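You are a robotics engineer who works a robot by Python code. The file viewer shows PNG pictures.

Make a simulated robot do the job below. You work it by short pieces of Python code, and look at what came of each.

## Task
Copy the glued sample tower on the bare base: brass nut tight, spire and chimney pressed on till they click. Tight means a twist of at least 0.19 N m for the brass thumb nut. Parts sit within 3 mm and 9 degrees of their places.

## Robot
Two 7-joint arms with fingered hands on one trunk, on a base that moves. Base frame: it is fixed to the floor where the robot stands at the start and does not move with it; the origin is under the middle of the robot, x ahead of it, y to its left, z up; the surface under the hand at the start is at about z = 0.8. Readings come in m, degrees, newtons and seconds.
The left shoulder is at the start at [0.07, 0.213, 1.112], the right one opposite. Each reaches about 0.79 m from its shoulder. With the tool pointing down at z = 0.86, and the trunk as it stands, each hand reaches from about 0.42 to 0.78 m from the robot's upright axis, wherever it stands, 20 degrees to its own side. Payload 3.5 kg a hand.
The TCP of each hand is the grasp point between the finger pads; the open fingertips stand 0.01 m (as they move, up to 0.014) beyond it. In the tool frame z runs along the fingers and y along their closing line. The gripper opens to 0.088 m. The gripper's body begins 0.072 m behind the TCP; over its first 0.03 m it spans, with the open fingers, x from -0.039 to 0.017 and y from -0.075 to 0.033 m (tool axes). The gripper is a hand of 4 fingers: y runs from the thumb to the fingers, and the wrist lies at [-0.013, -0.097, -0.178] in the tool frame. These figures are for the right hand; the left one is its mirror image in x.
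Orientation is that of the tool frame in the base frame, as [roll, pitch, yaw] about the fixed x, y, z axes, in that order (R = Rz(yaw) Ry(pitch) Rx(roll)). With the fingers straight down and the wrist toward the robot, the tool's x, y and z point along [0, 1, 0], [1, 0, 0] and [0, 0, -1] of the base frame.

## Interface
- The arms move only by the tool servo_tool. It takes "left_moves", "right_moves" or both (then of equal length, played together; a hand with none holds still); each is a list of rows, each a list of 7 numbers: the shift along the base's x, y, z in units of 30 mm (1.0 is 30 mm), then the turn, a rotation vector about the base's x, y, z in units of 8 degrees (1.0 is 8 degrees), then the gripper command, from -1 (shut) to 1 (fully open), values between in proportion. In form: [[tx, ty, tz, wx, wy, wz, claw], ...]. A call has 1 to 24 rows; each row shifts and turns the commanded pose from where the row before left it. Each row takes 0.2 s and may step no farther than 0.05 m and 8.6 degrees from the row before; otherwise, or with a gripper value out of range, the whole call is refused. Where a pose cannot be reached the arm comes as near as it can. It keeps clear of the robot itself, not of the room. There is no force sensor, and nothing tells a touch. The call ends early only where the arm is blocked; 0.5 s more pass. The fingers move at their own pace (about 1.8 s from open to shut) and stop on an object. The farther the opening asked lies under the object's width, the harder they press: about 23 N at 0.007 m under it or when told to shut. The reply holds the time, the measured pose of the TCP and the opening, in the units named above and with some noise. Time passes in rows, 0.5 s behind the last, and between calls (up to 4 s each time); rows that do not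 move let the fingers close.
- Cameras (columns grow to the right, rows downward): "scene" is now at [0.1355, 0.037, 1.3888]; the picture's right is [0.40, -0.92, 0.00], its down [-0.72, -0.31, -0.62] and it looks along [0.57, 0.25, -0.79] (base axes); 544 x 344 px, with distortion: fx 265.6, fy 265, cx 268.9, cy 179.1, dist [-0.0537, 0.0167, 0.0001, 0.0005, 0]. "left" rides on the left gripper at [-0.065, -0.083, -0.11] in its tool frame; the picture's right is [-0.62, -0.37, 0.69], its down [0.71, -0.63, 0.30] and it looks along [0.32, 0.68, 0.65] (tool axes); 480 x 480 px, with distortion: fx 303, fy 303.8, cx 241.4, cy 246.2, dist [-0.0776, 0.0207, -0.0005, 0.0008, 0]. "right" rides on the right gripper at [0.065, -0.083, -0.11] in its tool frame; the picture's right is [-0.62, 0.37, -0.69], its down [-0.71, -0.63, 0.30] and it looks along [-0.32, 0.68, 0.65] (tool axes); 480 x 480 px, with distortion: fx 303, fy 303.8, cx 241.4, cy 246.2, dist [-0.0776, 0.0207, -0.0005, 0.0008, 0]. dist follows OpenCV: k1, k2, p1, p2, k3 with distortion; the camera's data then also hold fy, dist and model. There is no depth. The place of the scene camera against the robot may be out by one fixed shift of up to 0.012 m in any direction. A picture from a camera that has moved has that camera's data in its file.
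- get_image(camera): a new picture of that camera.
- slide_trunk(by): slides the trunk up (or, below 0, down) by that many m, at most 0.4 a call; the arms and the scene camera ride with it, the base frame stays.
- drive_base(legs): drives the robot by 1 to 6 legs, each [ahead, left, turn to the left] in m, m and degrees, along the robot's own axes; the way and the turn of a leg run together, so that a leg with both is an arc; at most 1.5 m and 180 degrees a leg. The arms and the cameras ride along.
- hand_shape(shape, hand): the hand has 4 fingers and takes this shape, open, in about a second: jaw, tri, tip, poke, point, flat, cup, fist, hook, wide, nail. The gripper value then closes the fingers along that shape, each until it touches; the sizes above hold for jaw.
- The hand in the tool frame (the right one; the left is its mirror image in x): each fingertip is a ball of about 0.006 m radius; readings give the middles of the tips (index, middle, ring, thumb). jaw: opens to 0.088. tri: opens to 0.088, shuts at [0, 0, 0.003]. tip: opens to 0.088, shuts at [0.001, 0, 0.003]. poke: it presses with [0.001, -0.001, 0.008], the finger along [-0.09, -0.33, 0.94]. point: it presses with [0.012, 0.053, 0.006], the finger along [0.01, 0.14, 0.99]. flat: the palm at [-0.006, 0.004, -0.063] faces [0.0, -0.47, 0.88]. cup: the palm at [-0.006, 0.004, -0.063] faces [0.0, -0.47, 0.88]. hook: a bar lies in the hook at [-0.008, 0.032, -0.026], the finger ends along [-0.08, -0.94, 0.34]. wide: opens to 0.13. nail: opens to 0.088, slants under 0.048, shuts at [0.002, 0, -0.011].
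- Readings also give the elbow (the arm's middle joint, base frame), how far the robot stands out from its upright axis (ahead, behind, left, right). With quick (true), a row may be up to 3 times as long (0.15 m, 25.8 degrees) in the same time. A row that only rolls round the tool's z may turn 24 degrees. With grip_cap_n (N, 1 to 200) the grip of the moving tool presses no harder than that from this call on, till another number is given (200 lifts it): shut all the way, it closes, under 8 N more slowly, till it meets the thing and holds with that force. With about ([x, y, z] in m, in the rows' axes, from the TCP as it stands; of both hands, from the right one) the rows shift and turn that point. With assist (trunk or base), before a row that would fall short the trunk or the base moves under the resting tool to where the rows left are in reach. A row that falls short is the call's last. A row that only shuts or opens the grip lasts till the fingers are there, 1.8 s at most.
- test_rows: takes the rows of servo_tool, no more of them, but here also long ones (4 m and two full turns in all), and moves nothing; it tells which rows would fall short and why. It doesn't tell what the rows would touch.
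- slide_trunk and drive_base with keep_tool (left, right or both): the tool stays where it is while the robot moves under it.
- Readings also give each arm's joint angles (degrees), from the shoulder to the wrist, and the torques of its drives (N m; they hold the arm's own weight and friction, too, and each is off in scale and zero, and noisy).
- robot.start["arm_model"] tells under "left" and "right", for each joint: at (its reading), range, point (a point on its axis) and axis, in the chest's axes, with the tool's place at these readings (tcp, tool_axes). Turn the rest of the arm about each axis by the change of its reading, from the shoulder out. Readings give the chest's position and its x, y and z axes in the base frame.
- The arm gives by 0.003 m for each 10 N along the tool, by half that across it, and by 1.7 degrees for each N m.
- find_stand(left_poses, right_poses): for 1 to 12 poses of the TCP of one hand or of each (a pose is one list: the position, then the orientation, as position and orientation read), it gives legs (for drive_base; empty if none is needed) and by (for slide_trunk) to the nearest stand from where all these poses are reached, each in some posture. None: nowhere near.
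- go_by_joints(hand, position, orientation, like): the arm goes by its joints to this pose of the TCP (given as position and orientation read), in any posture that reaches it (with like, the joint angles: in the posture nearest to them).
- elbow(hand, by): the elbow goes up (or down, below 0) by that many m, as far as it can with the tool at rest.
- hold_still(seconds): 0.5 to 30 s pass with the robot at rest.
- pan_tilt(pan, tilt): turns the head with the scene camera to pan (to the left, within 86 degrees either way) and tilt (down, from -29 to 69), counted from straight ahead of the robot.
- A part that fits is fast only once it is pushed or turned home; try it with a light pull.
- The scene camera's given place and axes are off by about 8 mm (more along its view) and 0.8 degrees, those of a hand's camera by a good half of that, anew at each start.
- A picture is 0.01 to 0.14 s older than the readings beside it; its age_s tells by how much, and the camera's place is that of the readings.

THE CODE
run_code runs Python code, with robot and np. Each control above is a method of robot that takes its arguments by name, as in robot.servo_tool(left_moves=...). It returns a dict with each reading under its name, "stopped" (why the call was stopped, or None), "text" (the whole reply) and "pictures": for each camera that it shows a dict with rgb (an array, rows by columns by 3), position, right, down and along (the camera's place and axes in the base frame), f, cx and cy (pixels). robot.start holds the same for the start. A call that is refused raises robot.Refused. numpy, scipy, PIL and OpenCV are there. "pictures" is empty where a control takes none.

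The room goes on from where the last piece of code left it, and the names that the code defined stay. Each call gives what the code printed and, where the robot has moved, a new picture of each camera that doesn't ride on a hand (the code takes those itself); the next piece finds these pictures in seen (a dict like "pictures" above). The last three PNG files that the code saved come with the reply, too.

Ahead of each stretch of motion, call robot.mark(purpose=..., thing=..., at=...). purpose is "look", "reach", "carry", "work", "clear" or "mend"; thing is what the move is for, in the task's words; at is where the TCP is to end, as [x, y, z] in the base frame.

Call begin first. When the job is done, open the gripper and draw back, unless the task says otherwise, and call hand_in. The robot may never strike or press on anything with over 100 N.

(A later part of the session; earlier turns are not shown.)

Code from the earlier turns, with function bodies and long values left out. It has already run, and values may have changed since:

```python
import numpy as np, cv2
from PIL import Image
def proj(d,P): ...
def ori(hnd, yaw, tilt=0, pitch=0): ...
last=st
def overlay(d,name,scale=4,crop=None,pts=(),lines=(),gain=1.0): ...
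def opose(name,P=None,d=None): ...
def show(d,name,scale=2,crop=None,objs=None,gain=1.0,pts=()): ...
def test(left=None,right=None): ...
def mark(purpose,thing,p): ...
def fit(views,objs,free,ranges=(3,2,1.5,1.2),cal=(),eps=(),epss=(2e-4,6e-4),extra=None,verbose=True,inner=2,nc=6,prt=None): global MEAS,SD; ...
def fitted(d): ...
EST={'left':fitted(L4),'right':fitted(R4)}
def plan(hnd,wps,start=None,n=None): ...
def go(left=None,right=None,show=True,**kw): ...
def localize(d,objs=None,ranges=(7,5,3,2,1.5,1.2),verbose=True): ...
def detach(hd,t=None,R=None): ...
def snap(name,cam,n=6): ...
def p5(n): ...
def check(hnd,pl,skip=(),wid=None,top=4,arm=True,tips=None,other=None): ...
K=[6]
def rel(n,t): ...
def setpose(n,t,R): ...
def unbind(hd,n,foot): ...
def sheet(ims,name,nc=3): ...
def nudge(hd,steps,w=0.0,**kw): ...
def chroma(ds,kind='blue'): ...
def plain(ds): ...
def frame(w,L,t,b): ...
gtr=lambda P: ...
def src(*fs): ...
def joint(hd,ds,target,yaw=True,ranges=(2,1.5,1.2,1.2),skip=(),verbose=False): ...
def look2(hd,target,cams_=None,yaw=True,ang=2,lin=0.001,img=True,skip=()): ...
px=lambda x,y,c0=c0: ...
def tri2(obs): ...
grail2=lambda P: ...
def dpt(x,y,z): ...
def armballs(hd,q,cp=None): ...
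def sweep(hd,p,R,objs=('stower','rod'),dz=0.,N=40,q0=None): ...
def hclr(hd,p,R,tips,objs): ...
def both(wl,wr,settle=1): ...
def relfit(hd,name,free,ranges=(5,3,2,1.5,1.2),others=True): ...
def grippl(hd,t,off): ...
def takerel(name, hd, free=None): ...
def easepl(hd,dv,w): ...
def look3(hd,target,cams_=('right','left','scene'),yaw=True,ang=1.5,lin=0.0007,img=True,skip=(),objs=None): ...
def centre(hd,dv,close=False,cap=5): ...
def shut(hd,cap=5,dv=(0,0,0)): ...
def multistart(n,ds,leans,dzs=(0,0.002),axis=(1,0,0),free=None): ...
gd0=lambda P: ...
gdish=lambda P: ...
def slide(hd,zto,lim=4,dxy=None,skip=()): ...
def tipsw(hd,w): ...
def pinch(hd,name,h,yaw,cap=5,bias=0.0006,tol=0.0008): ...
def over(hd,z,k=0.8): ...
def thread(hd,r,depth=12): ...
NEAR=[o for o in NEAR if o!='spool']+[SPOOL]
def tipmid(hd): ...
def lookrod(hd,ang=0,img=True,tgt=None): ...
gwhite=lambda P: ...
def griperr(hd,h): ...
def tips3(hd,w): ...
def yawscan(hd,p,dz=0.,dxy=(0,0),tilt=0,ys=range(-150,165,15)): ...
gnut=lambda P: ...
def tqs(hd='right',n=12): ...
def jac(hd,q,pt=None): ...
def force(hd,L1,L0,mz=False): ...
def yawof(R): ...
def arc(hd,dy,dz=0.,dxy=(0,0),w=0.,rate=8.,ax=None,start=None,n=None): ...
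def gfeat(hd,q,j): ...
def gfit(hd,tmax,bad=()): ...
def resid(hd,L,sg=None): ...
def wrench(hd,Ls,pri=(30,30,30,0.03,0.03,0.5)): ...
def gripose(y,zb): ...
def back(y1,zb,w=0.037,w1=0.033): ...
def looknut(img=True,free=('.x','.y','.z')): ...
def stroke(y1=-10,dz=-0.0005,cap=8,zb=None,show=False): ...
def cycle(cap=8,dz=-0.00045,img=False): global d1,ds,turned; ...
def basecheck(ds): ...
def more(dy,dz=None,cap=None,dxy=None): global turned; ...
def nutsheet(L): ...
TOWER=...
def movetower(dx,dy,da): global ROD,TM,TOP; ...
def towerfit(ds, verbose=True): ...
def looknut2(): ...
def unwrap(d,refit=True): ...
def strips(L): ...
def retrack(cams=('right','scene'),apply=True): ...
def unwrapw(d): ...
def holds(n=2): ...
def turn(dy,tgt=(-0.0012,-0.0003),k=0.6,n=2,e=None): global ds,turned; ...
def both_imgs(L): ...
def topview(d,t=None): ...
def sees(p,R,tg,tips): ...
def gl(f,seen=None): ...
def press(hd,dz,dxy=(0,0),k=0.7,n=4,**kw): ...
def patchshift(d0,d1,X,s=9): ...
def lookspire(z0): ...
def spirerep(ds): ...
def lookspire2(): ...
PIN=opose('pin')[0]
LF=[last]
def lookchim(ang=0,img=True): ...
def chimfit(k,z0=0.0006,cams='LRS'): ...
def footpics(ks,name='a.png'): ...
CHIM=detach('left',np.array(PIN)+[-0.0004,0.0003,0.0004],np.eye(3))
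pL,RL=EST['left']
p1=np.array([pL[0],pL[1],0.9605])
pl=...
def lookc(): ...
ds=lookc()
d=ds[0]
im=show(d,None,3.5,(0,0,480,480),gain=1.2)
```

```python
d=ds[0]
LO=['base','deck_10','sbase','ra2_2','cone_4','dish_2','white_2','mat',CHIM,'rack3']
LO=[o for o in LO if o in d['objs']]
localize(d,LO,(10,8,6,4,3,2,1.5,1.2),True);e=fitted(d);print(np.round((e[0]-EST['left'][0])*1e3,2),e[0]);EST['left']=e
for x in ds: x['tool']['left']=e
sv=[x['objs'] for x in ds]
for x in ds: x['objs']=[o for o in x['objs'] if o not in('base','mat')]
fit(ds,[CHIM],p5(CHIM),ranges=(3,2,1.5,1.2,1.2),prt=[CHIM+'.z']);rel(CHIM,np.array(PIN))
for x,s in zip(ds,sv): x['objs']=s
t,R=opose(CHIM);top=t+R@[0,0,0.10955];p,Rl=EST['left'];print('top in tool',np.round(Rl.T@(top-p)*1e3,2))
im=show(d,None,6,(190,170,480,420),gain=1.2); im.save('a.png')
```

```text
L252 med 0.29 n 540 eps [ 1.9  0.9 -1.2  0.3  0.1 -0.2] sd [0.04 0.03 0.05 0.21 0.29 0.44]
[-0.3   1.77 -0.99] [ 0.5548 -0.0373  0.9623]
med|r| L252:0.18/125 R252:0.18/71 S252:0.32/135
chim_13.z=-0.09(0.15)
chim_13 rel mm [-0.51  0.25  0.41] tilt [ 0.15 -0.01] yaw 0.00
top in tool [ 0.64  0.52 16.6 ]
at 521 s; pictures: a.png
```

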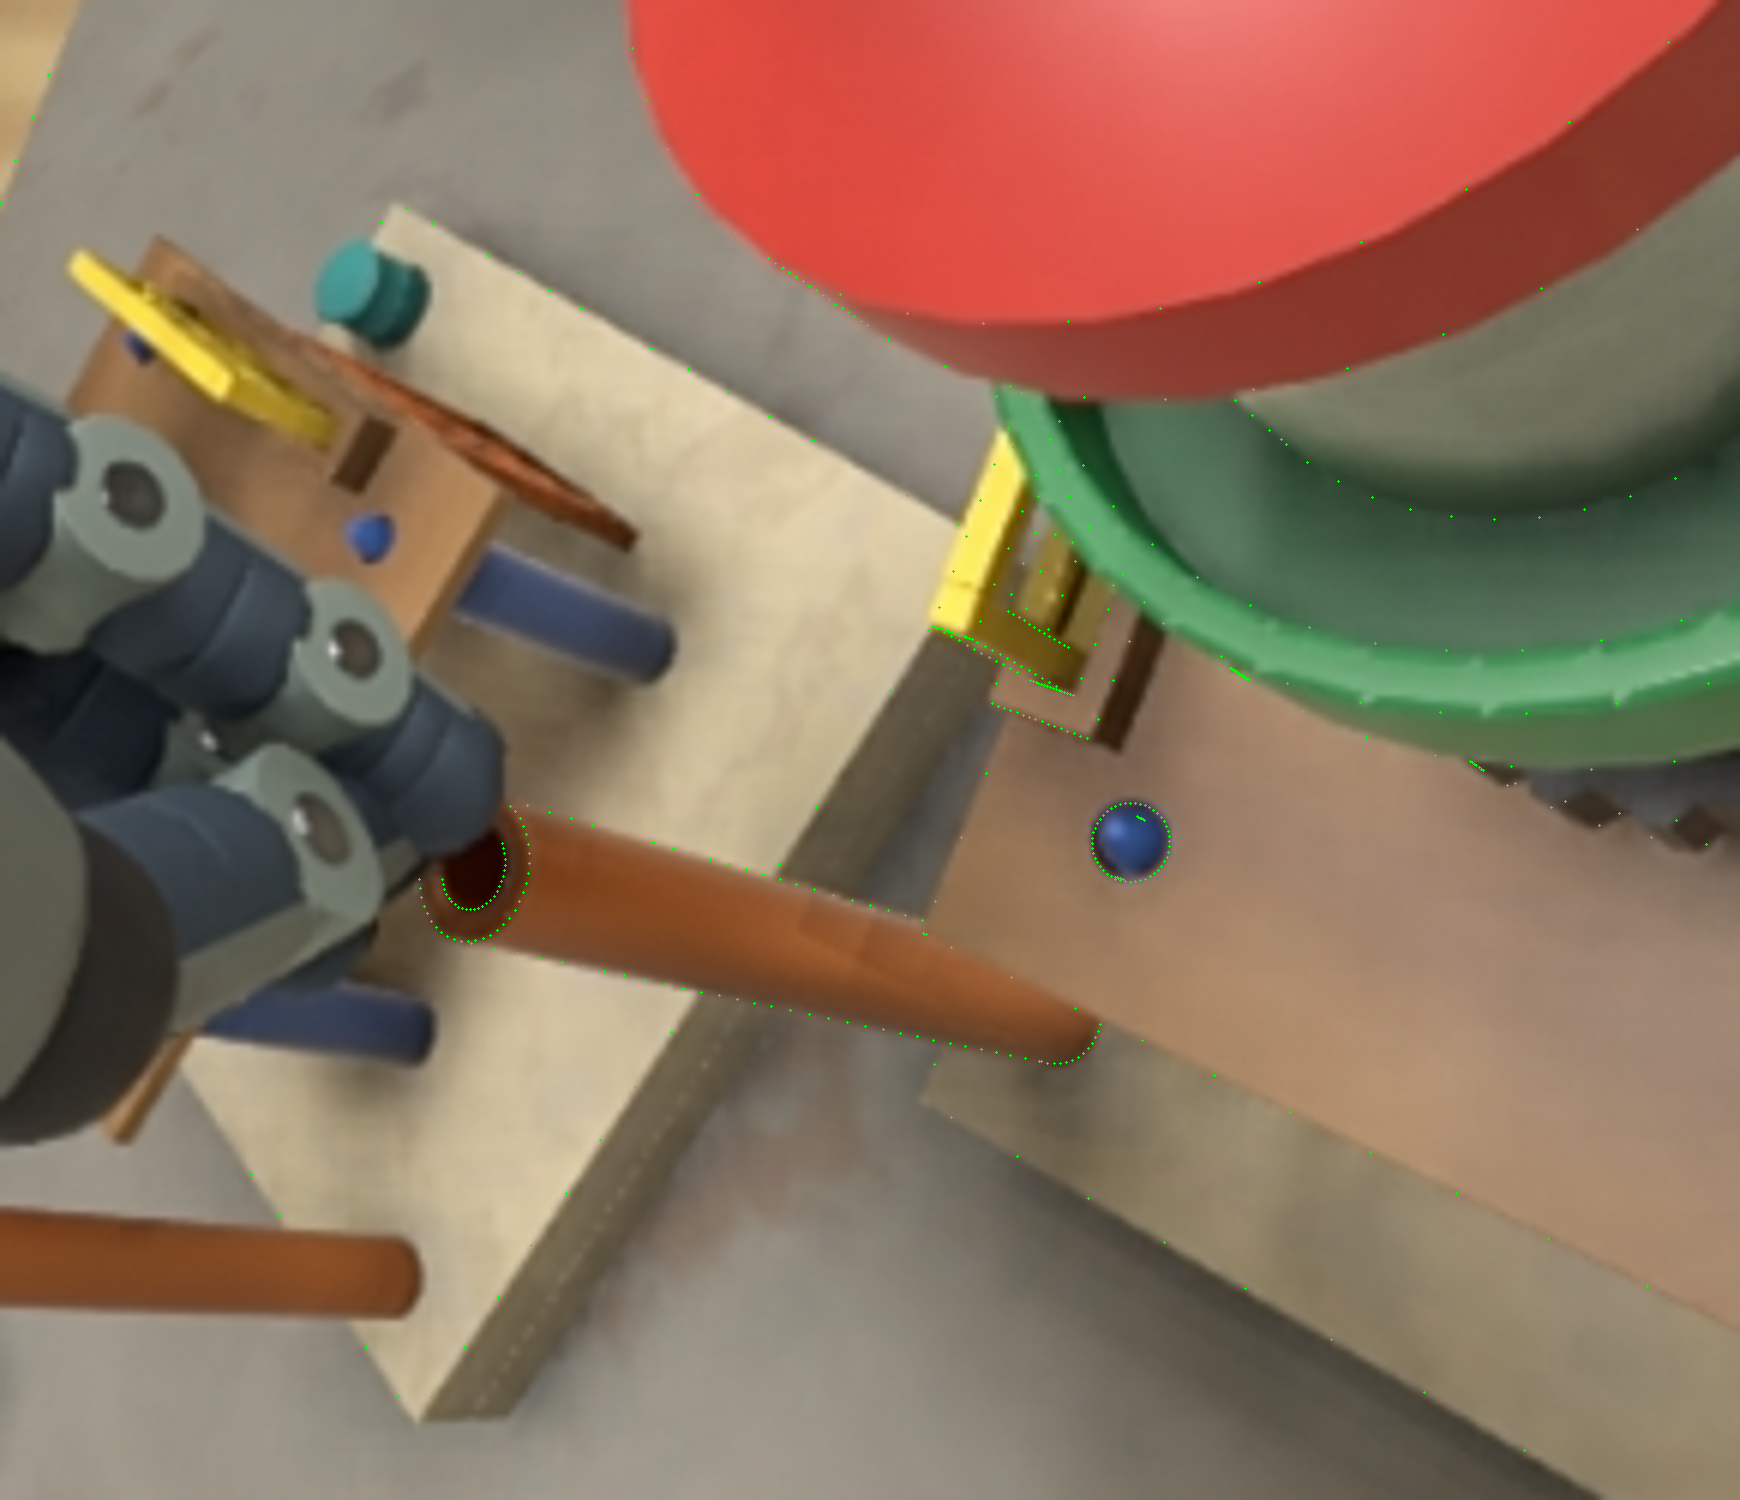

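```python
pL,RL=EST['left']
pc=top-RL@np.array([0,0.0012,0.0077]); print(np.round((pc-pL)*1e3,2))
mark('work','chimney',pc-[0,0,0.002])
pe=pc+[0,0,0.0005]
pl=[(pL,RL,0.0),(pL+(pe-pL)*0.1,RL,0.003),(pL+(pe-pL)*0.35,RL,0.003),(pL+(pe-pL)*0.7,RL,0.003),(pe,RL,0.003)]
go(left=pl)
print(force('left',last,LF), last['left_fingertips'])
def lookc(img=True):
    K[0]+=1;ds=[snap(c[0].upper()+str(K[0]),c,5) for c in('left','right','scene')]
    localize(ds[0],[o for o in LO if o in ds[0]['objs']],(10,8,6,4,3,2,1.5,1.2),False);e=fitted(ds[0]);print('left fit-plan',np.round((e[0]-EST['left'][0])*1e3,2));EST['left']=e
    for d in ds[1:]: localize(d,[o for o in NEAR+['rack3'] if o in d['objs'] and o!=CHIM],(5,3,2,1.5,1.2),False)
    EST['right']=fitted(ds[1])
    for d in ds:
        for hd in EST: d['tool'][hd]=EST[hd]
        d.pop('mask',None);d.pop('maskh',None)
    sv=[d['objs'] for d in ds]
    for d in ds: d['objs']=[o for o in d['objs'] if o not in('base','mat')]
    fit(ds,[CHIM],p5(CHIM),ranges=(3,2,1.5,1.2,1.2),prt=[CHIM+'.z']);rel(CHIM,np.array(PIN))
    for d,s in zip(ds,sv): d['objs']=s
    t,R=opose(CHIM);top=t+R@[0,0,0.10955];p,Rl=EST['left'];print('top in tool',np.round(Rl.T@(top-p)*1e3,2))
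    ims=[]
    for c,rad in((top,0.03),(t+[0,0,0.06],0.075)):
        for d in ds:
            uv=proj(d,c[None])[0];s=int(np.clip(rad*290/np.linalg.norm(c-d['p']),14,130))
            ims.append(show(d,None,300/s,(int(uv[0])-s,int(uv[1])-s,int(uv[0])+s,int(uv[1])+s),gain=1.25).resize((600,600)))
    if img: sheet(ims,'a.png',3)
    return ds
ds=lookc()
```

```text
[ 0.87 -0.14 -8.91]
t 522.4 left at [ 0.556  -0.0384  0.9551] err mm [ 0.37 -0.92  1.21] deg [-0.09 -0.03  0.09] w 0.0 q [114.9, 0.1, 33.6, 57.9, -23.0, -68.0, -82.1]
(array([0.4957, 0.4481, 4.3689]), array([0.2974, 0.3779, 0.599 ])) [[-0.0066, 0.0038, 0.0032], [0.0079, -0.0028, -0.0036], [0.0214, -0.0061, -0.0461], [-0.0019, 0.0049, -0.002]]
left fit-plan [ 0.49 -0.11  0.94]
med|r| L253:0.19/120 R253:0.20/71 S253:0.27/86
chim_13.z=-0.17(0.15)
chim_13 rel mm [-0.36  0.28  0.33] tilt [ 0.09 -0.06] yaw 0.00
top in tool [-0.47  1.33  9.21]
at 522 s; pictures: scene, a.png
```

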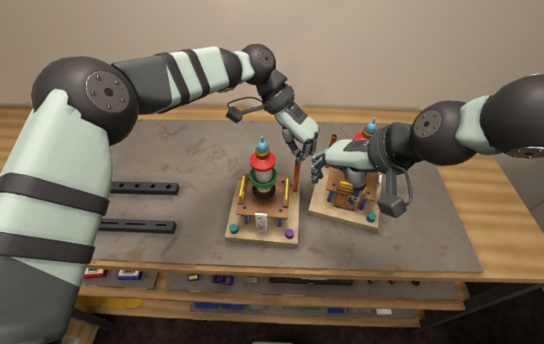

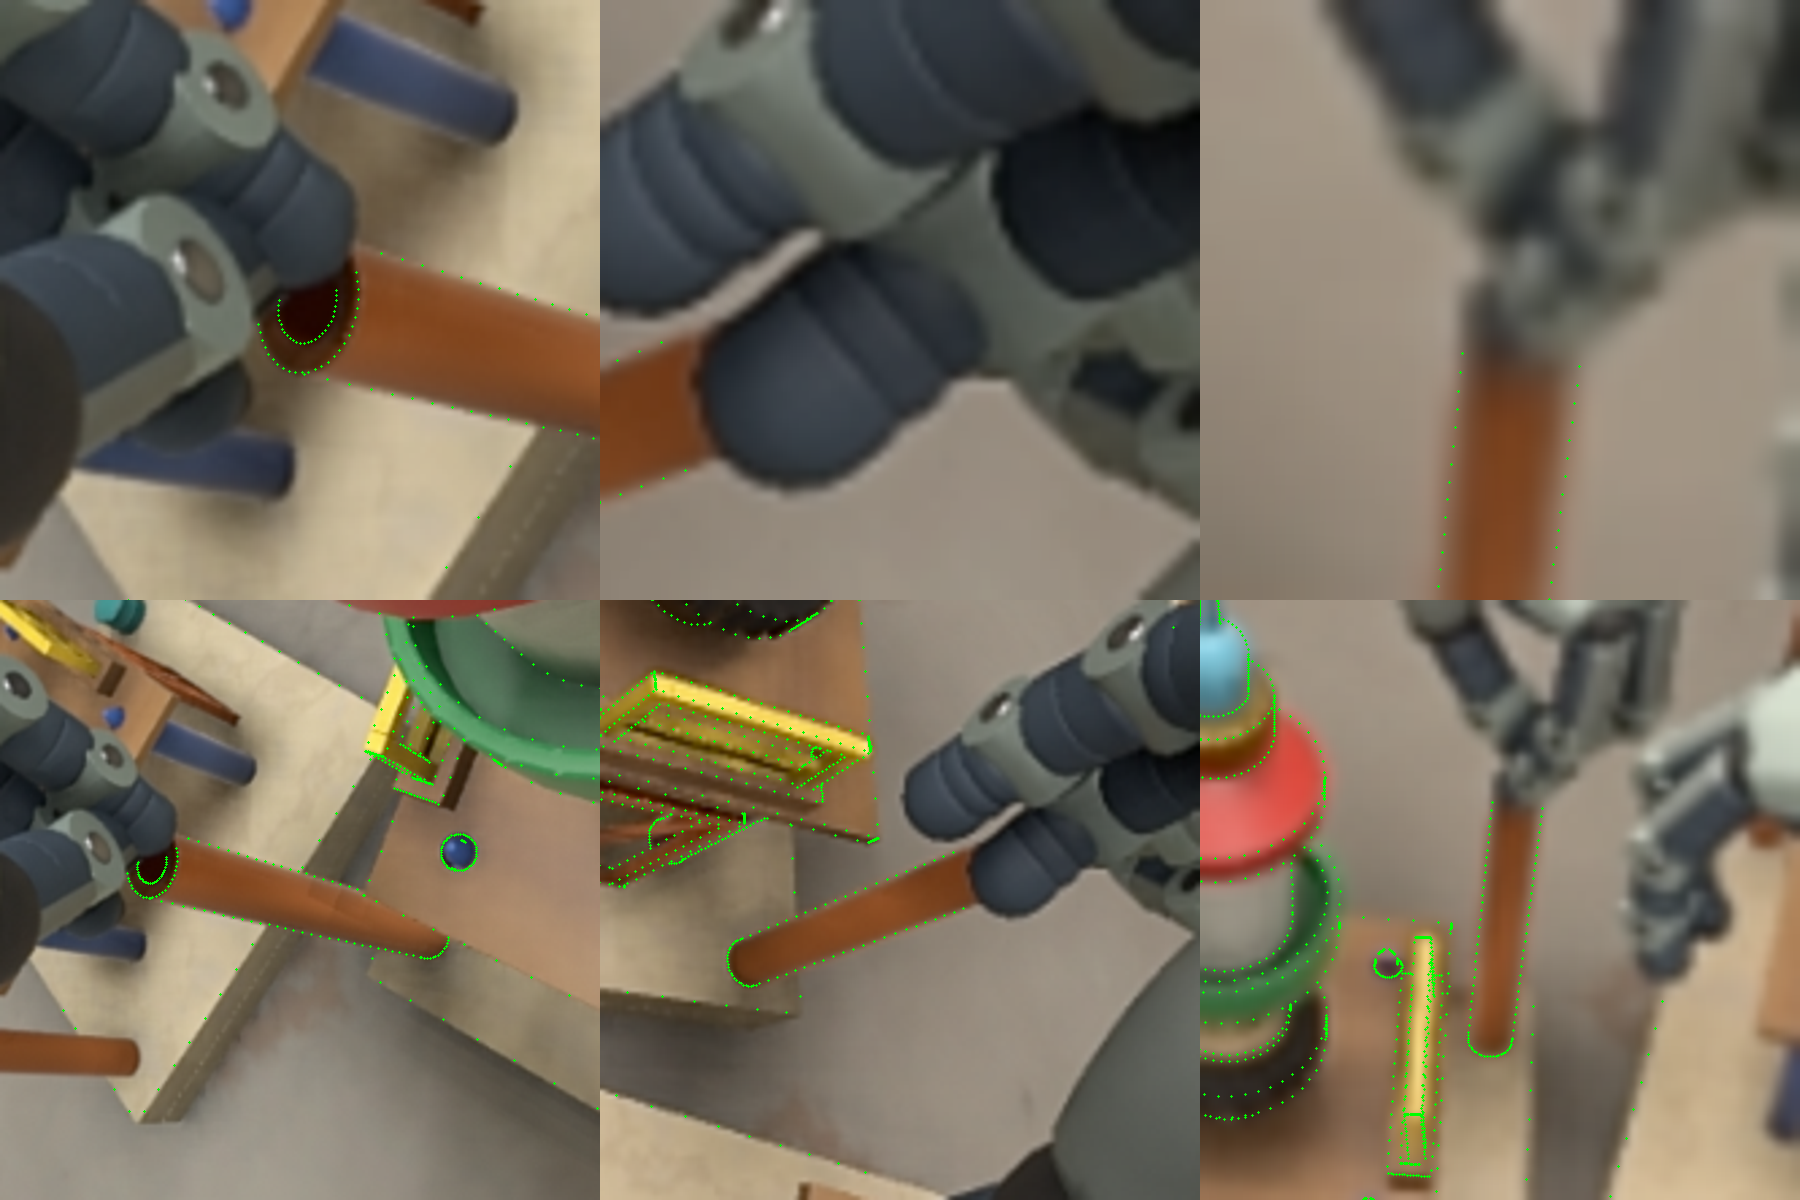

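```python
pL,RL=EST['left'];t,R=opose(CHIM);top=t+R@[0,0,0.10955]
tip=np.array([-0.0068,0.0032,0.0032])
dl=(top-(pL+RL@tip));print(np.round(dl*1e3,2))
dxy=dl[:2]*1e3
mark('work','chimney',pL+[dl[0],dl[1],-0.004])
nudge('left',[(0,0,2.6),(dxy[0]*0.55,dxy[1]*0.55,0.4),(dxy[0]*0.45,dxy[1]*0.45,-1.2),(0,0,-2.5),(0,0.15,-2.0)],w=0.003)
print(force('left',last,LF), last['left_fingertips'])
ds=lookc()
```

```text
[ 6.41 -1.85 -5.94]
t 523.6 left at [ 0.5609 -0.0416  0.9544] err mm [-1.66 -2.38  2.34] deg [-0.04  0.05 -0.03] w 0.0001 q [113.4, -0.6, 34.2, 54.9, -22.7, -69.4, -82.0]
(array([-0.0211,  1.3369,  6.6388]), array([0.2986, 0.3776, 0.5951])) [[-0.0072, 0.0031, 0.002], [0.0079, -0.0028, -0.0036], [0.0214, -0.0061, -0.0461], [-0.0019, 0.0049, -0.002]]
left fit-plan [-1.59 -0.58  2.49]
med|r| L254:0.29/114 R254:0.26/71 S254:0.23/111
chim_13.z=0.02(0.15)
chim_13 rel mm [-0.47  0.59  0.52] tilt [ 0.18 -0.38] yaw 0.00
top in tool [-5.56  2.05  8.72]
at 524 s; pictures: scene, a.png
```

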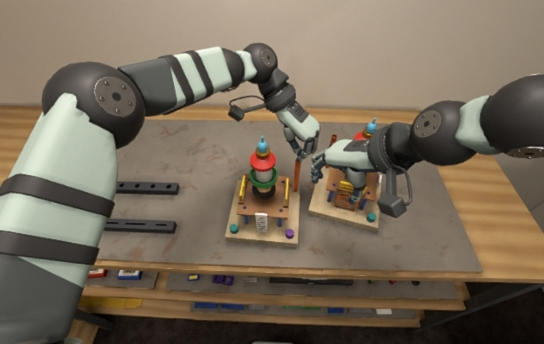

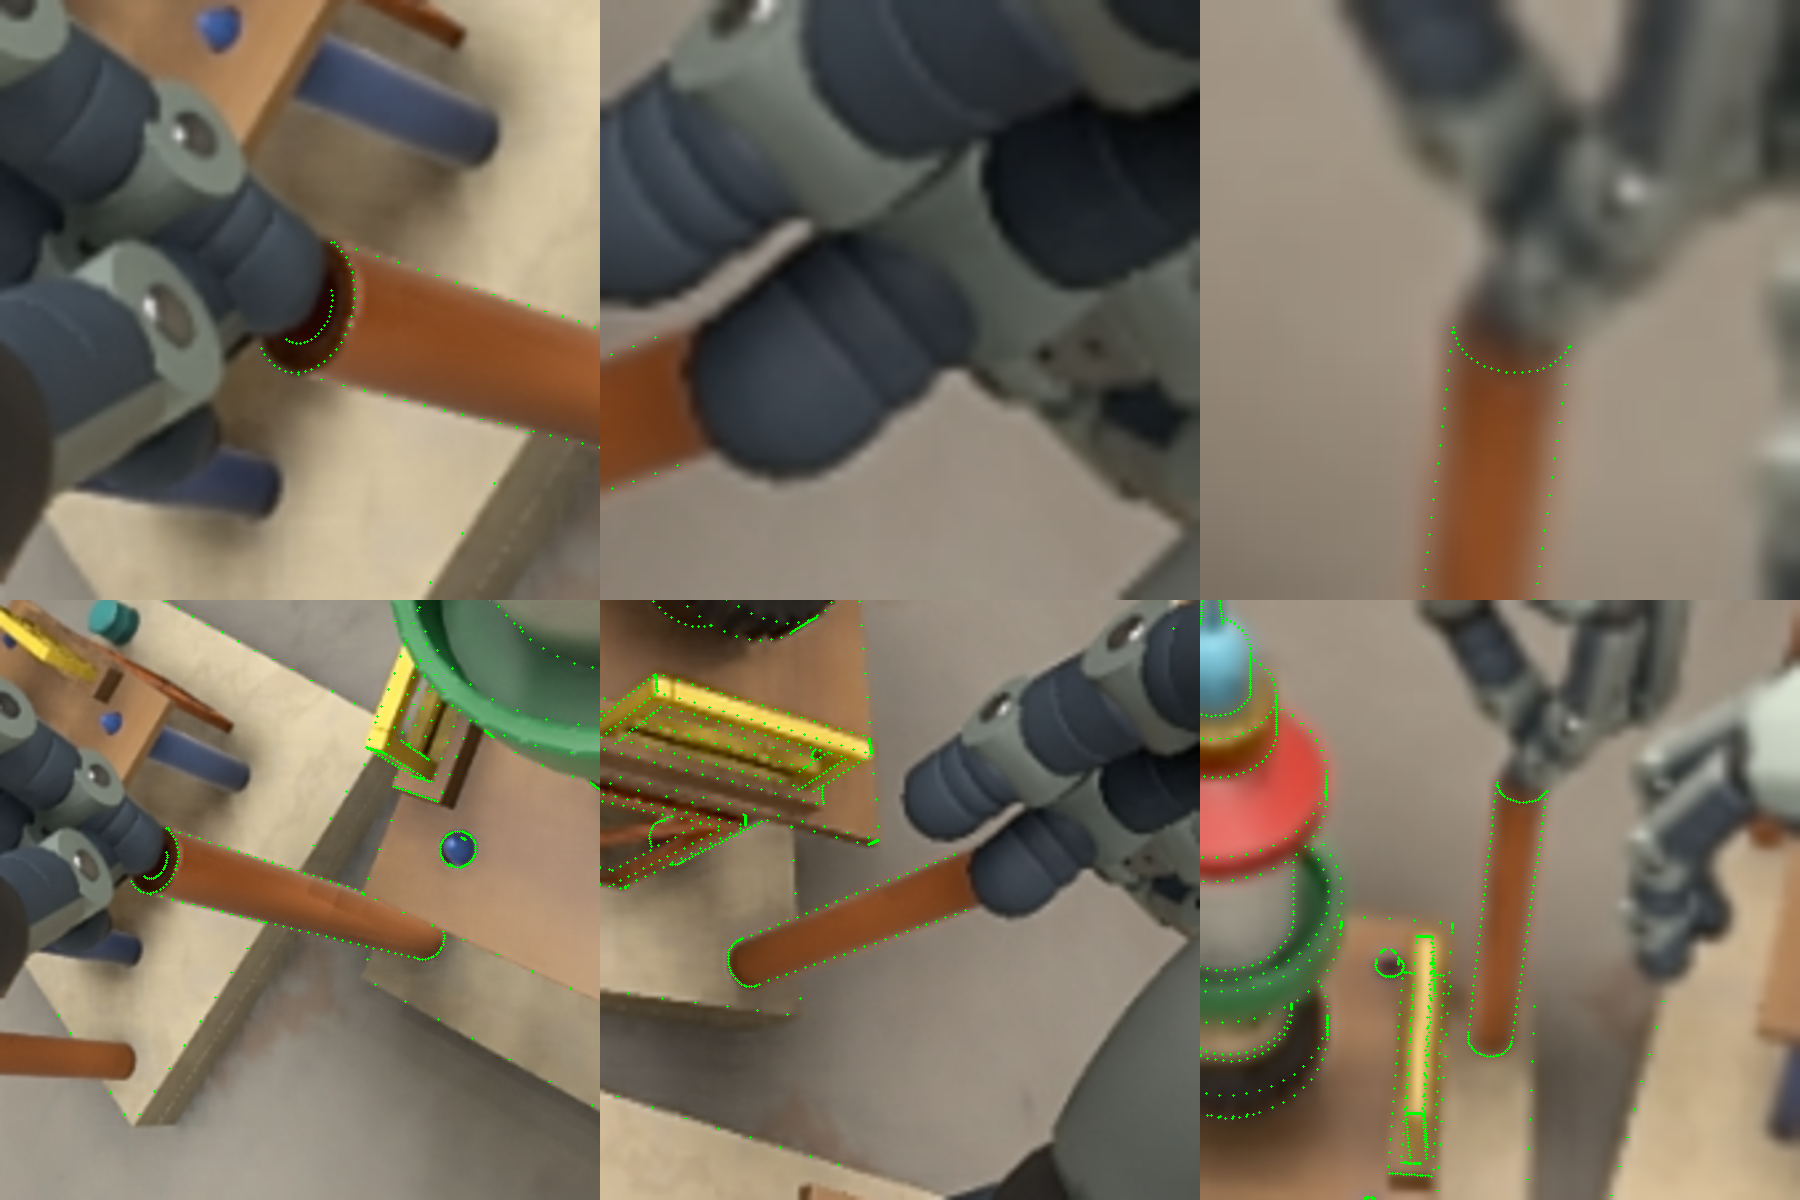

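```python
F=force('left',last,LF)[0]
for it in range(3):
    dz=min(4.5,(21.5-F[2])/1.7)
    if dz<1.0 or np.hypot(F[0],F[1])>4.5: break
    dx=np.clip(F[0]*0.35,-1,1)+0.03*dz; dy=np.clip(F[1]*0.35,-1,1)+0.15*dz
    nudge('left',[(dx/2,dy/2,-dz/2)]*2,w=0.003)
    F=force('left',last,LF)[0];print(np.round([dx,dy,dz],2),np.round(F,2), last['left_fingertips'])
ds=lookc(); footpics((249,252,K[0]),'b.png')
```

```text
t 524.2 left at [ 0.5614 -0.0415  0.9552] err mm [ 0.36 -2.8   5.12] deg [-0.28  0.01 -0.06] w 0.0002 q [112.9, -0.6, 34.3, 54.2, -22.8, -69.8, -82.1]
[0.13 1.14 4.5 ] [-0.78  2.42 16.47] [[-0.0073, 0.0029, 0.001], [0.0079, -0.0028, -0.0036], [0.0214, -0.0061, -0.0461], [-0.0019, 0.0049, -0.002]]
t 525.1 left at [ 0.5604 -0.0405  0.9545] err mm [-0.46 -3.08  7.4 ] deg [-0.44 -0.02 -0.17] w 0.0015 q [112.8, -0.5, 34.3, 54.1, -23.0, -69.8, -82.2]
[-0.18  1.29  2.96] [-0.31  1.67 21.75] [[-0.007, 0.0037, 0.0022], [0.0079, -0.0028, -0.0036], [0.0214, -0.0061, -0.0461], [-0.0019, 0.0049, -0.002]]
left fit-plan [ 0.08 -1.93  6.71]
med|r| L255:0.27/107 R255:0.25/71 S255:0.25/106
chim_13.z=0.21(0.15)
chim_13 rel mm [-0.5   0.53  0.71] tilt [ 0.23 -0.18] yaw 0.00
top in tool [-5.44  2.2   7.77]
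at 525 s; pictures: scene, a.png, b.png
```

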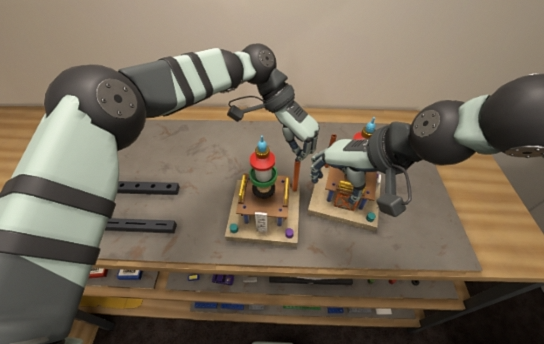

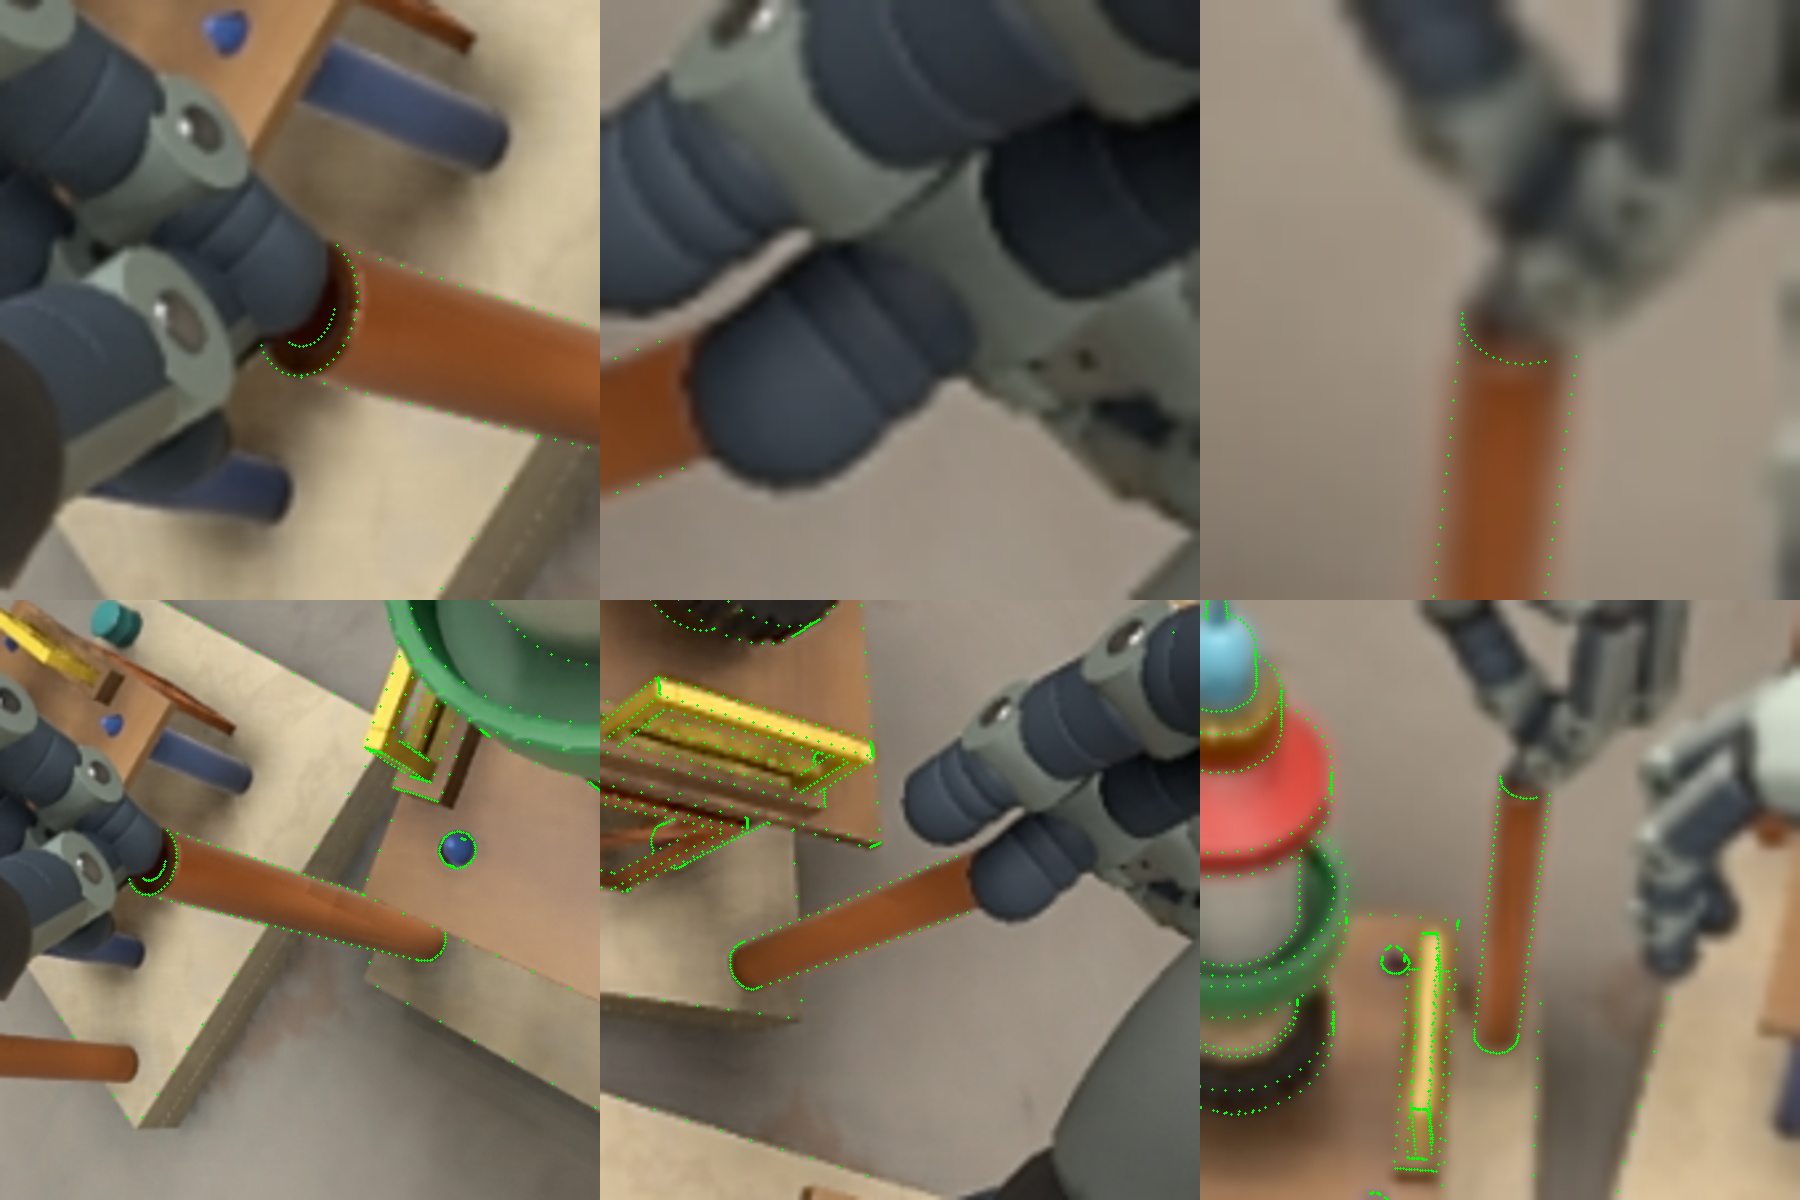

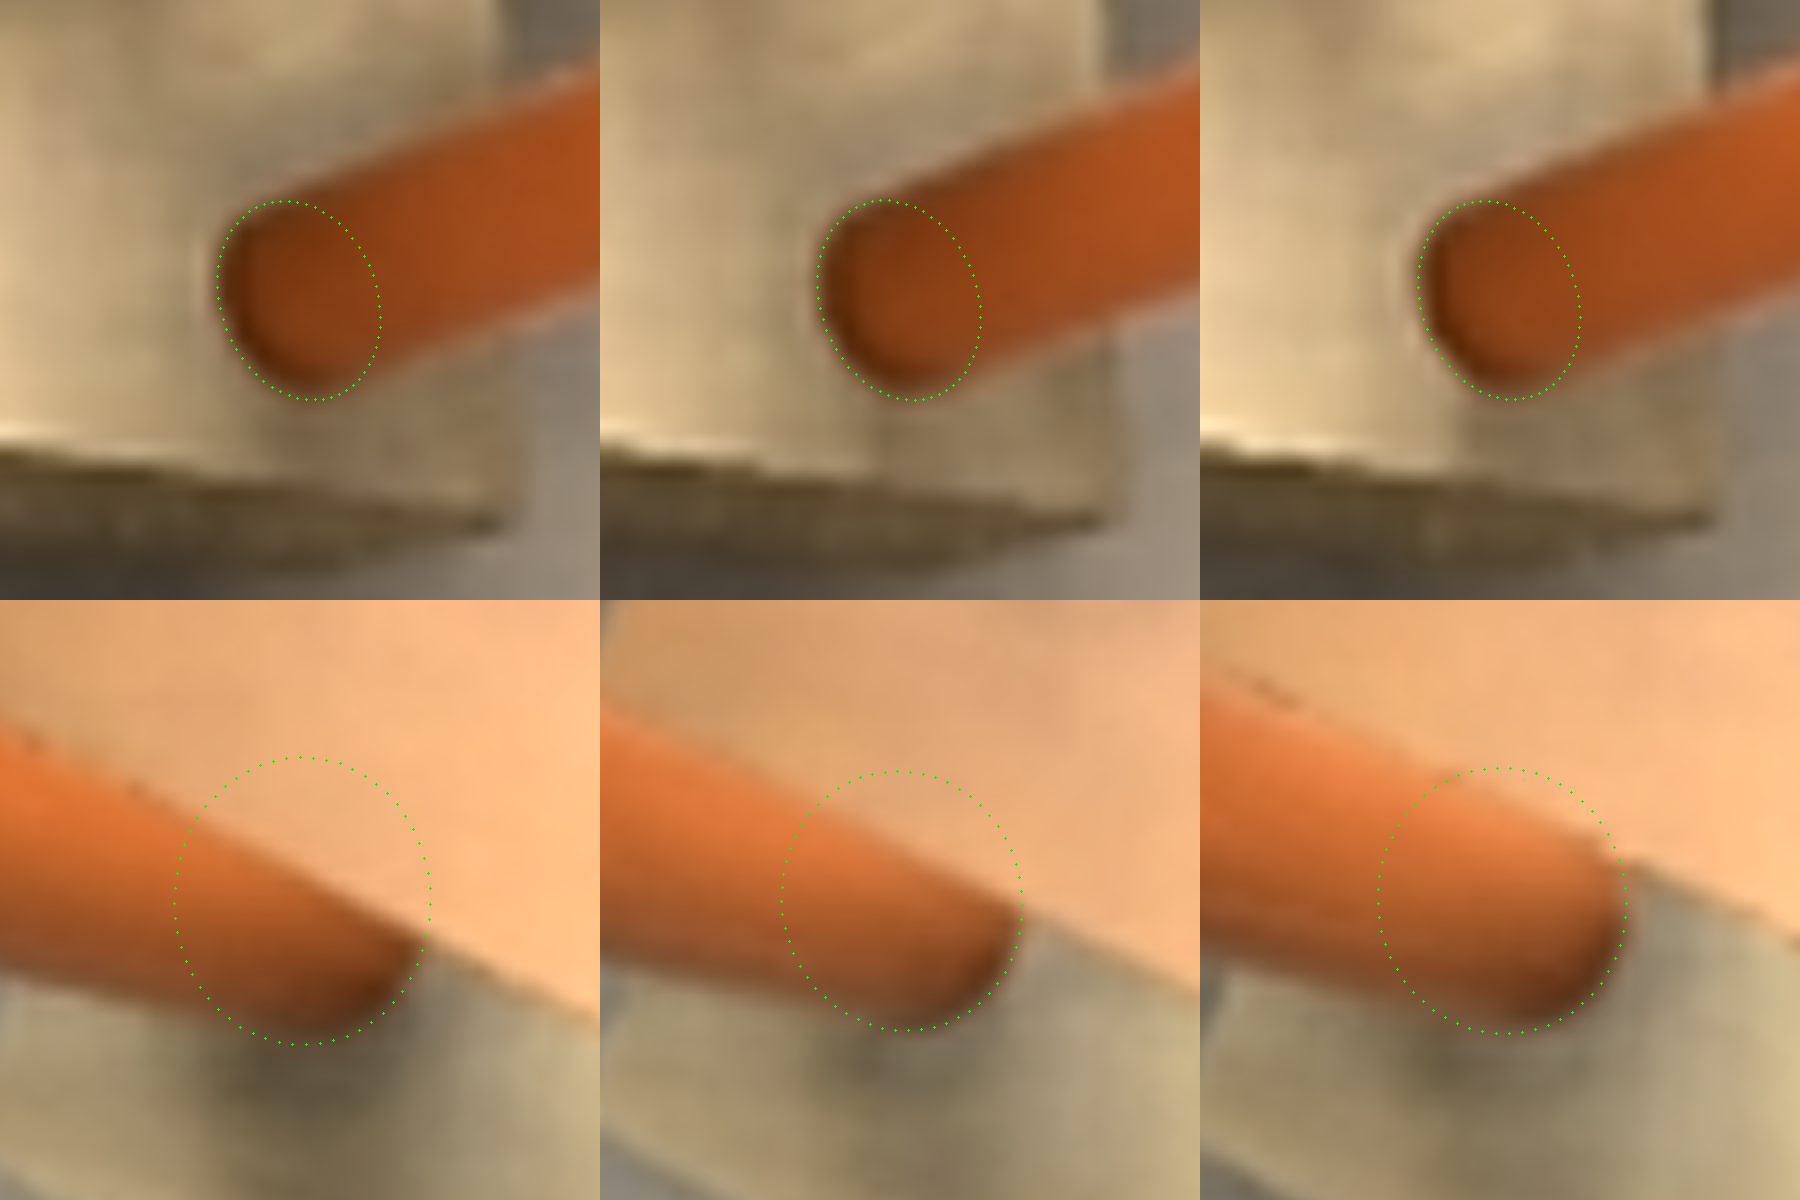

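```python
setpose(CHIM,np.array(PIN)+[-0.0005,0.0003,0.0004],np.eye(3))
pL,RL=EST['left'];pR,RR=EST['right']
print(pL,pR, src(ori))
# commanded pose is about 10 mm under the deflected one
off=np.array([0.0003,0.0030,-0.0098])
pc0=pL+off
l0=[(pc0,RL,0.003),(pc0+[0,-0.0012,0.004],RL,0.003),(pc0+[0,-0.0028,0.010],RL,0.003),(pc0+[0,-0.003,0.018],RL,0.003)]
l1=plan('left',[dict(p=l0[-1][0]+[0.008,0,0.03],R=RL,w=0.02,v=0.02),dict(p=np.array([0.605,0.0,1.06]),R=ori('left',-112),w=0.06,v=0.035),dict(p=np.array([0.60,0.12,1.12]),R=ori('left',-90),w=0.088,v=0.04),dict(p=np.array([0.52,0.27,1.10]),R=ori('left',-55),w=0.088,v=0.04)],start=l0[-1])
plL=l0+l1[1:]
r1=plan('right',[dict(p=pR+[-0.02,-0.015,0.04],R=ori('right',46),w=0.075,v=0.02),dict(p=np.array([0.37,-0.20,1.10]),R=ori('right',30),w=0.088,v=0.025)],n=len(plL)-1-5)
plR=[r1[0]]*5+r1
print(len(plL),len(plR))
check('left',plL[3:],top=6,other=plR[3:]); check('right',plR,top=6,other=plL)
```

```text
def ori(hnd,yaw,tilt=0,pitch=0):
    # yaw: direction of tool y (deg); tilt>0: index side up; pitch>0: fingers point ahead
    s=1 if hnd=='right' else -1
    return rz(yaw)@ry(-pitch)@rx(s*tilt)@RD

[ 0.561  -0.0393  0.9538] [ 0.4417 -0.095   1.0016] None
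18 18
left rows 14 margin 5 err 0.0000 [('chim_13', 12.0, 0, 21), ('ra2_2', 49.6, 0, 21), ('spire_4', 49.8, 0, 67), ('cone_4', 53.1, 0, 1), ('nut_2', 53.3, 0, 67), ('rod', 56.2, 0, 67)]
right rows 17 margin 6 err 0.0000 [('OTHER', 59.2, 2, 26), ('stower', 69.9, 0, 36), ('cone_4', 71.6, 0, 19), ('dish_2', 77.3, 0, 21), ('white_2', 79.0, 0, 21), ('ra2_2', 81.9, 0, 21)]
at 525 s; pictures: none, as the robot has not moved
```

```python
for yl,pe,ym in ((-55,[0.52,0.27,1.10],-90),(-75,[0.55,0.25,1.08],-100),(-60,[0.56,0.26,1.06],-100)):
    l1=plan('left',[dict(p=l0[-1][0]+[0.008,0,0.03],R=RL,w=0.02,v=0.02),dict(p=np.array([0.612,0.0,1.04]),R=ori('left',-115),w=0.06,v=0.035),dict(p=np.array([0.615,0.12,1.07]),R=ori('left',ym),w=0.088,v=0.04),dict(p=np.array(pe),R=ori('left',yl),w=0.088,v=0.04)],start=l0[-1])
    plL=l0+l1[1:]
    print(np.round(check('left',plL[5:],top=5)))
for pe,y in (([0.37,-0.20,1.10],30),([0.38,-0.22,1.04],30),([0.39,-0.21,1.05],45)):
    r1=plan('right',[dict(p=pR+[-0.02,-0.015,0.015],R=ori('right',48),w=0.07,v=0.02),dict(p=np.array(pe),R=ori('right',y),w=0.088,v=0.025)],n=len(plL)-1-5)
    plR=[r1[0]]*5+r1
    print(np.round(check('right',plR[5:],top=5,other=plL[5:])))
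```

```text
left rows 12 margin 5 err 0.0000 [('chim_13', 42.6, 0, 21), ('cone_4', 66.0, 0, 4), ('OTHER', 69.8, 0, 15), ('spire_4', 71.1, 0, 67), ('stower', 71.2, 0, 26)]
[165.  33.   2.  96.  -3. -52. -64.]
left rows 11 margin 20 err 0.0000 [('chim_13', 42.6, 0, 21), ('cone_4', 66.0, 0, 4), ('OTHER', 69.8, 0, 15), ('spire_4', 71.1, 0, 67), ('stower', 71.2, 0, 26)]
[150.  31.   8.  81. -15. -64. -72.]
left rows 12 margin 18 err 0.0000 [('chim_13', 43.7, 0, 21), ('cone_4', 66.5, 0, 4), ('OTHER', 70.3, 0, 15), ('stower', 71.6, 0, 26), ('spire_4', 72.2, 0, 67)]
[152.  31.   6.  87.  -8. -51. -67.]
right rows 12 margin 6 err 0.0000 [('stower', 70.5, 0, 36), ('cone_4', 72.3, 0, 21), ('dish_2', 78.4, 0, 21), ('white_2', 79.6, 0, 21), ('ra2_2', 83.3, 0, 21)]
[154.  66.  81. 138.  75. -27. -37.]
right rows 12 margin 1 err 0.0000 [('stower', 70.4, 0, 36), ('cone_4', 72.3, 0, 21), ('dish_2', 78.3, 0, 21), ('white_2', 79.6, 0, 21), ('ra2_2', 83.2, 0, 21)]
[149.  73.  74. 143.  72. -17. -42.]
right rows 12 margin 8 err 0.0000 [('stower', 70.4, 0, 36), ('cone_4', 72.2, 0, 21), ('dish_2', 78.3, 0, 21), ('white_2', 79.5, 0, 21), ('ra2_2', 83.1, 0, 21)]
[146.  73.  73. 136.  67. -23. -59.]
at 525 s; pictures: none, as the robot has not moved
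```

```python
l1=plan('left',[dict(p=l0[-1][0]+[0.008,0,0.03],R=RL,w=0.02,v=0.02),dict(p=np.array([0.612,0.0,1.04]),R=ori('left',-115),w=0.06,v=0.035),dict(p=np.array([0.615,0.12,1.07]),R=ori('left',-100),w=0.088,v=0.04),dict(p=np.array([0.55,0.25,1.08]),R=ori('left',-75),w=0.088,v=0.04)],start=l0[-1])
plL=l0+l1[1:]
for pe,y in (([0.42,-0.15,1.12],45),([0.41,-0.14,1.10],50),([0.42,-0.19,1.11],45)):
    r1=plan('right',[dict(p=pR+[-0.012,-0.012,0.04],R=ori('right',49),w=0.072,v=0.02),dict(p=np.array(pe),R=ori('right',y),w=0.088,v=0.025)],n=len(plL)-1-5)
    plR=[r1[0]]*5+r1
    print(np.round(check('right',plR[5:],top=3,other=plL[5:]))); check('right',plR[-2:],top=3,arm=False,other=plL[-2:])
check('left',plL[-2:],top=3,arm=False,other=plR[-2:])
```

```text
right rows 11 margin 15 err 0.0000 [('stower', 70.3, 0, 36), ('cone_4', 71.6, 0, 21), ('dish_2', 78.2, 0, 21)]
[148.  54.  75. 123.  63. -28. -52.]
right rows 1 margin 99 err 0.0000 [('stower', 97.7, 0, 32), ('spire_4', 146.5, 0, 21), ('nut_2', 149.0, 0, 21)]
right rows 11 margin 15 err 0.0000 [('stower', 70.2, 0, 36), ('cone_4', 71.6, 0, 21), ('dish_2', 78.1, 0, 21)]
[146.  56.  75. 126.  60. -27. -53.]
right rows 1 margin 99 err 0.0000 [('stower', 108.1, 0, 32), ('spire_4', 134.0, 0, 21), ('nut_2', 134.1, 0, 21)]
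right rows 11 margin 15 err 0.0000 [('stower', 70.4, 0, 36), ('cone_4', 71.6, 0, 21), ('dish_2', 78.4, 0, 21)]
[149.  61.  74. 123.  67. -29. -59.]
right rows 1 margin 99 err 0.0000 [('stower', 82.5, 0, 32), ('nut_2', 177.9, 0, 21), ('spire_4', 178.3, 0, 21)]
left rows 1 margin 99 err 0.0000 [('cone_4', 155.0, 0, 21), ('nut_2', 157.5, 0, 21), ('spire_4', 159.5, 0, 21)]
at 525 s; pictures: none, as the robot has not moved
```

```python
r1=plan('right',[dict(p=pR+[-0.012,-0.012,0.04],R=ori('right',50),w=0.072,v=0.02),dict(p=np.array([0.41,-0.14,1.10]),R=ori('right',50),w=0.088,v=0.025)],n=len(plL)-1-5)
plR=[r1[0]]*5+r1
test(plL,plR)
mark('clear','chimney',plL[-1][0])
go(left=plL,right=plR,grip_cap_n=200)
```

```text
left every row is in reach
left fingertips at the last pose, as now bent (base frame): [[0.411, 0.432, 1.077], [0.419, 0.447, 1.082], [0.428, 0.457, 1.125], [0.417, 0.435, 1.081]]
right every row is in reach
right fingertips at the last pose, as now bent (base frame): [[0.436, 0.064, 1.097], [0.449, 0.059, 1.097], [0.45, 0.016, 1.146], [0.421, -0.007, 1.098]]
t 529.8 left at [0.5501 0.2484 1.0791] err mm [ 0.12 -1.63 -0.86] deg [-0.06  0.23 -0.08] w 0.0877 q [150.0, 35.3, 17.8, 83.3, 6.0, -63.7, -84.2]
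t 529.8 right at [ 0.4117 -0.1396  1.0965] err mm [ 1.73  0.4  -3.52] deg [-0.21 -0.03  0.14] w 0.0859 q [155.3, 55.5, 64.8, 128.2, 53.8, -28.8, -51.9]
at 530 s; pictures: scene
```

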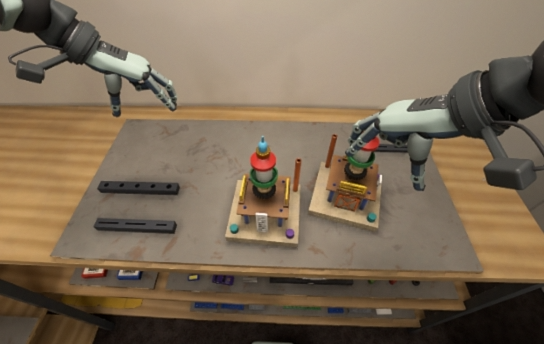

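```python
K[0]+=1;ds=[snap(c[0].upper()+str(K[0]),c,6) for c in('left','right','scene')]
for d in ds: localize(d,[o for o in NEAR+['rack3',CHIM] if o in d['objs']],(7,5,3,2,1.5,1.2),True)
def raw(d,z,box,gain=1.2):
    x0,y0,x1,y1=box
    return Image.fromarray(np.clip(d['rgb'][y0:y1,x0:x1]*gain,0,255).astype(np.uint8)).resize((int((x1-x0)*z),int((y1-y0)*z)),Image.LANCZOS)
raw(ds[2],9,(205,110,415,260)).save('a.png')
raw(ds[1],3.5,(0,0,480,480)).save('b.png')
raw(ds[0],3.5,(0,0,480,480)).save('c.png')
```

```text
L256 med 0.26 n 2233 eps [-0.6  2.  -0.4  0.1  1.4 -2. ] sd [0.09 0.12 0.1  0.3  0.23 0.23]
R256 med 0.21 n 2508 eps [ 0.5  0.1 -2.   1.  -0.7 -0.6] sd [0.1  0.1  0.1  0.25 0.26 0.15]
S256 med 0.22 n 2423 eps [-0.9 -1.6 -0.2 -2.5  0.7 -0.2] sd [0.22 0.29 0.19 0.48 0.37 0.24]
at 530 s; pictures: a.png, b.png, c.png
```

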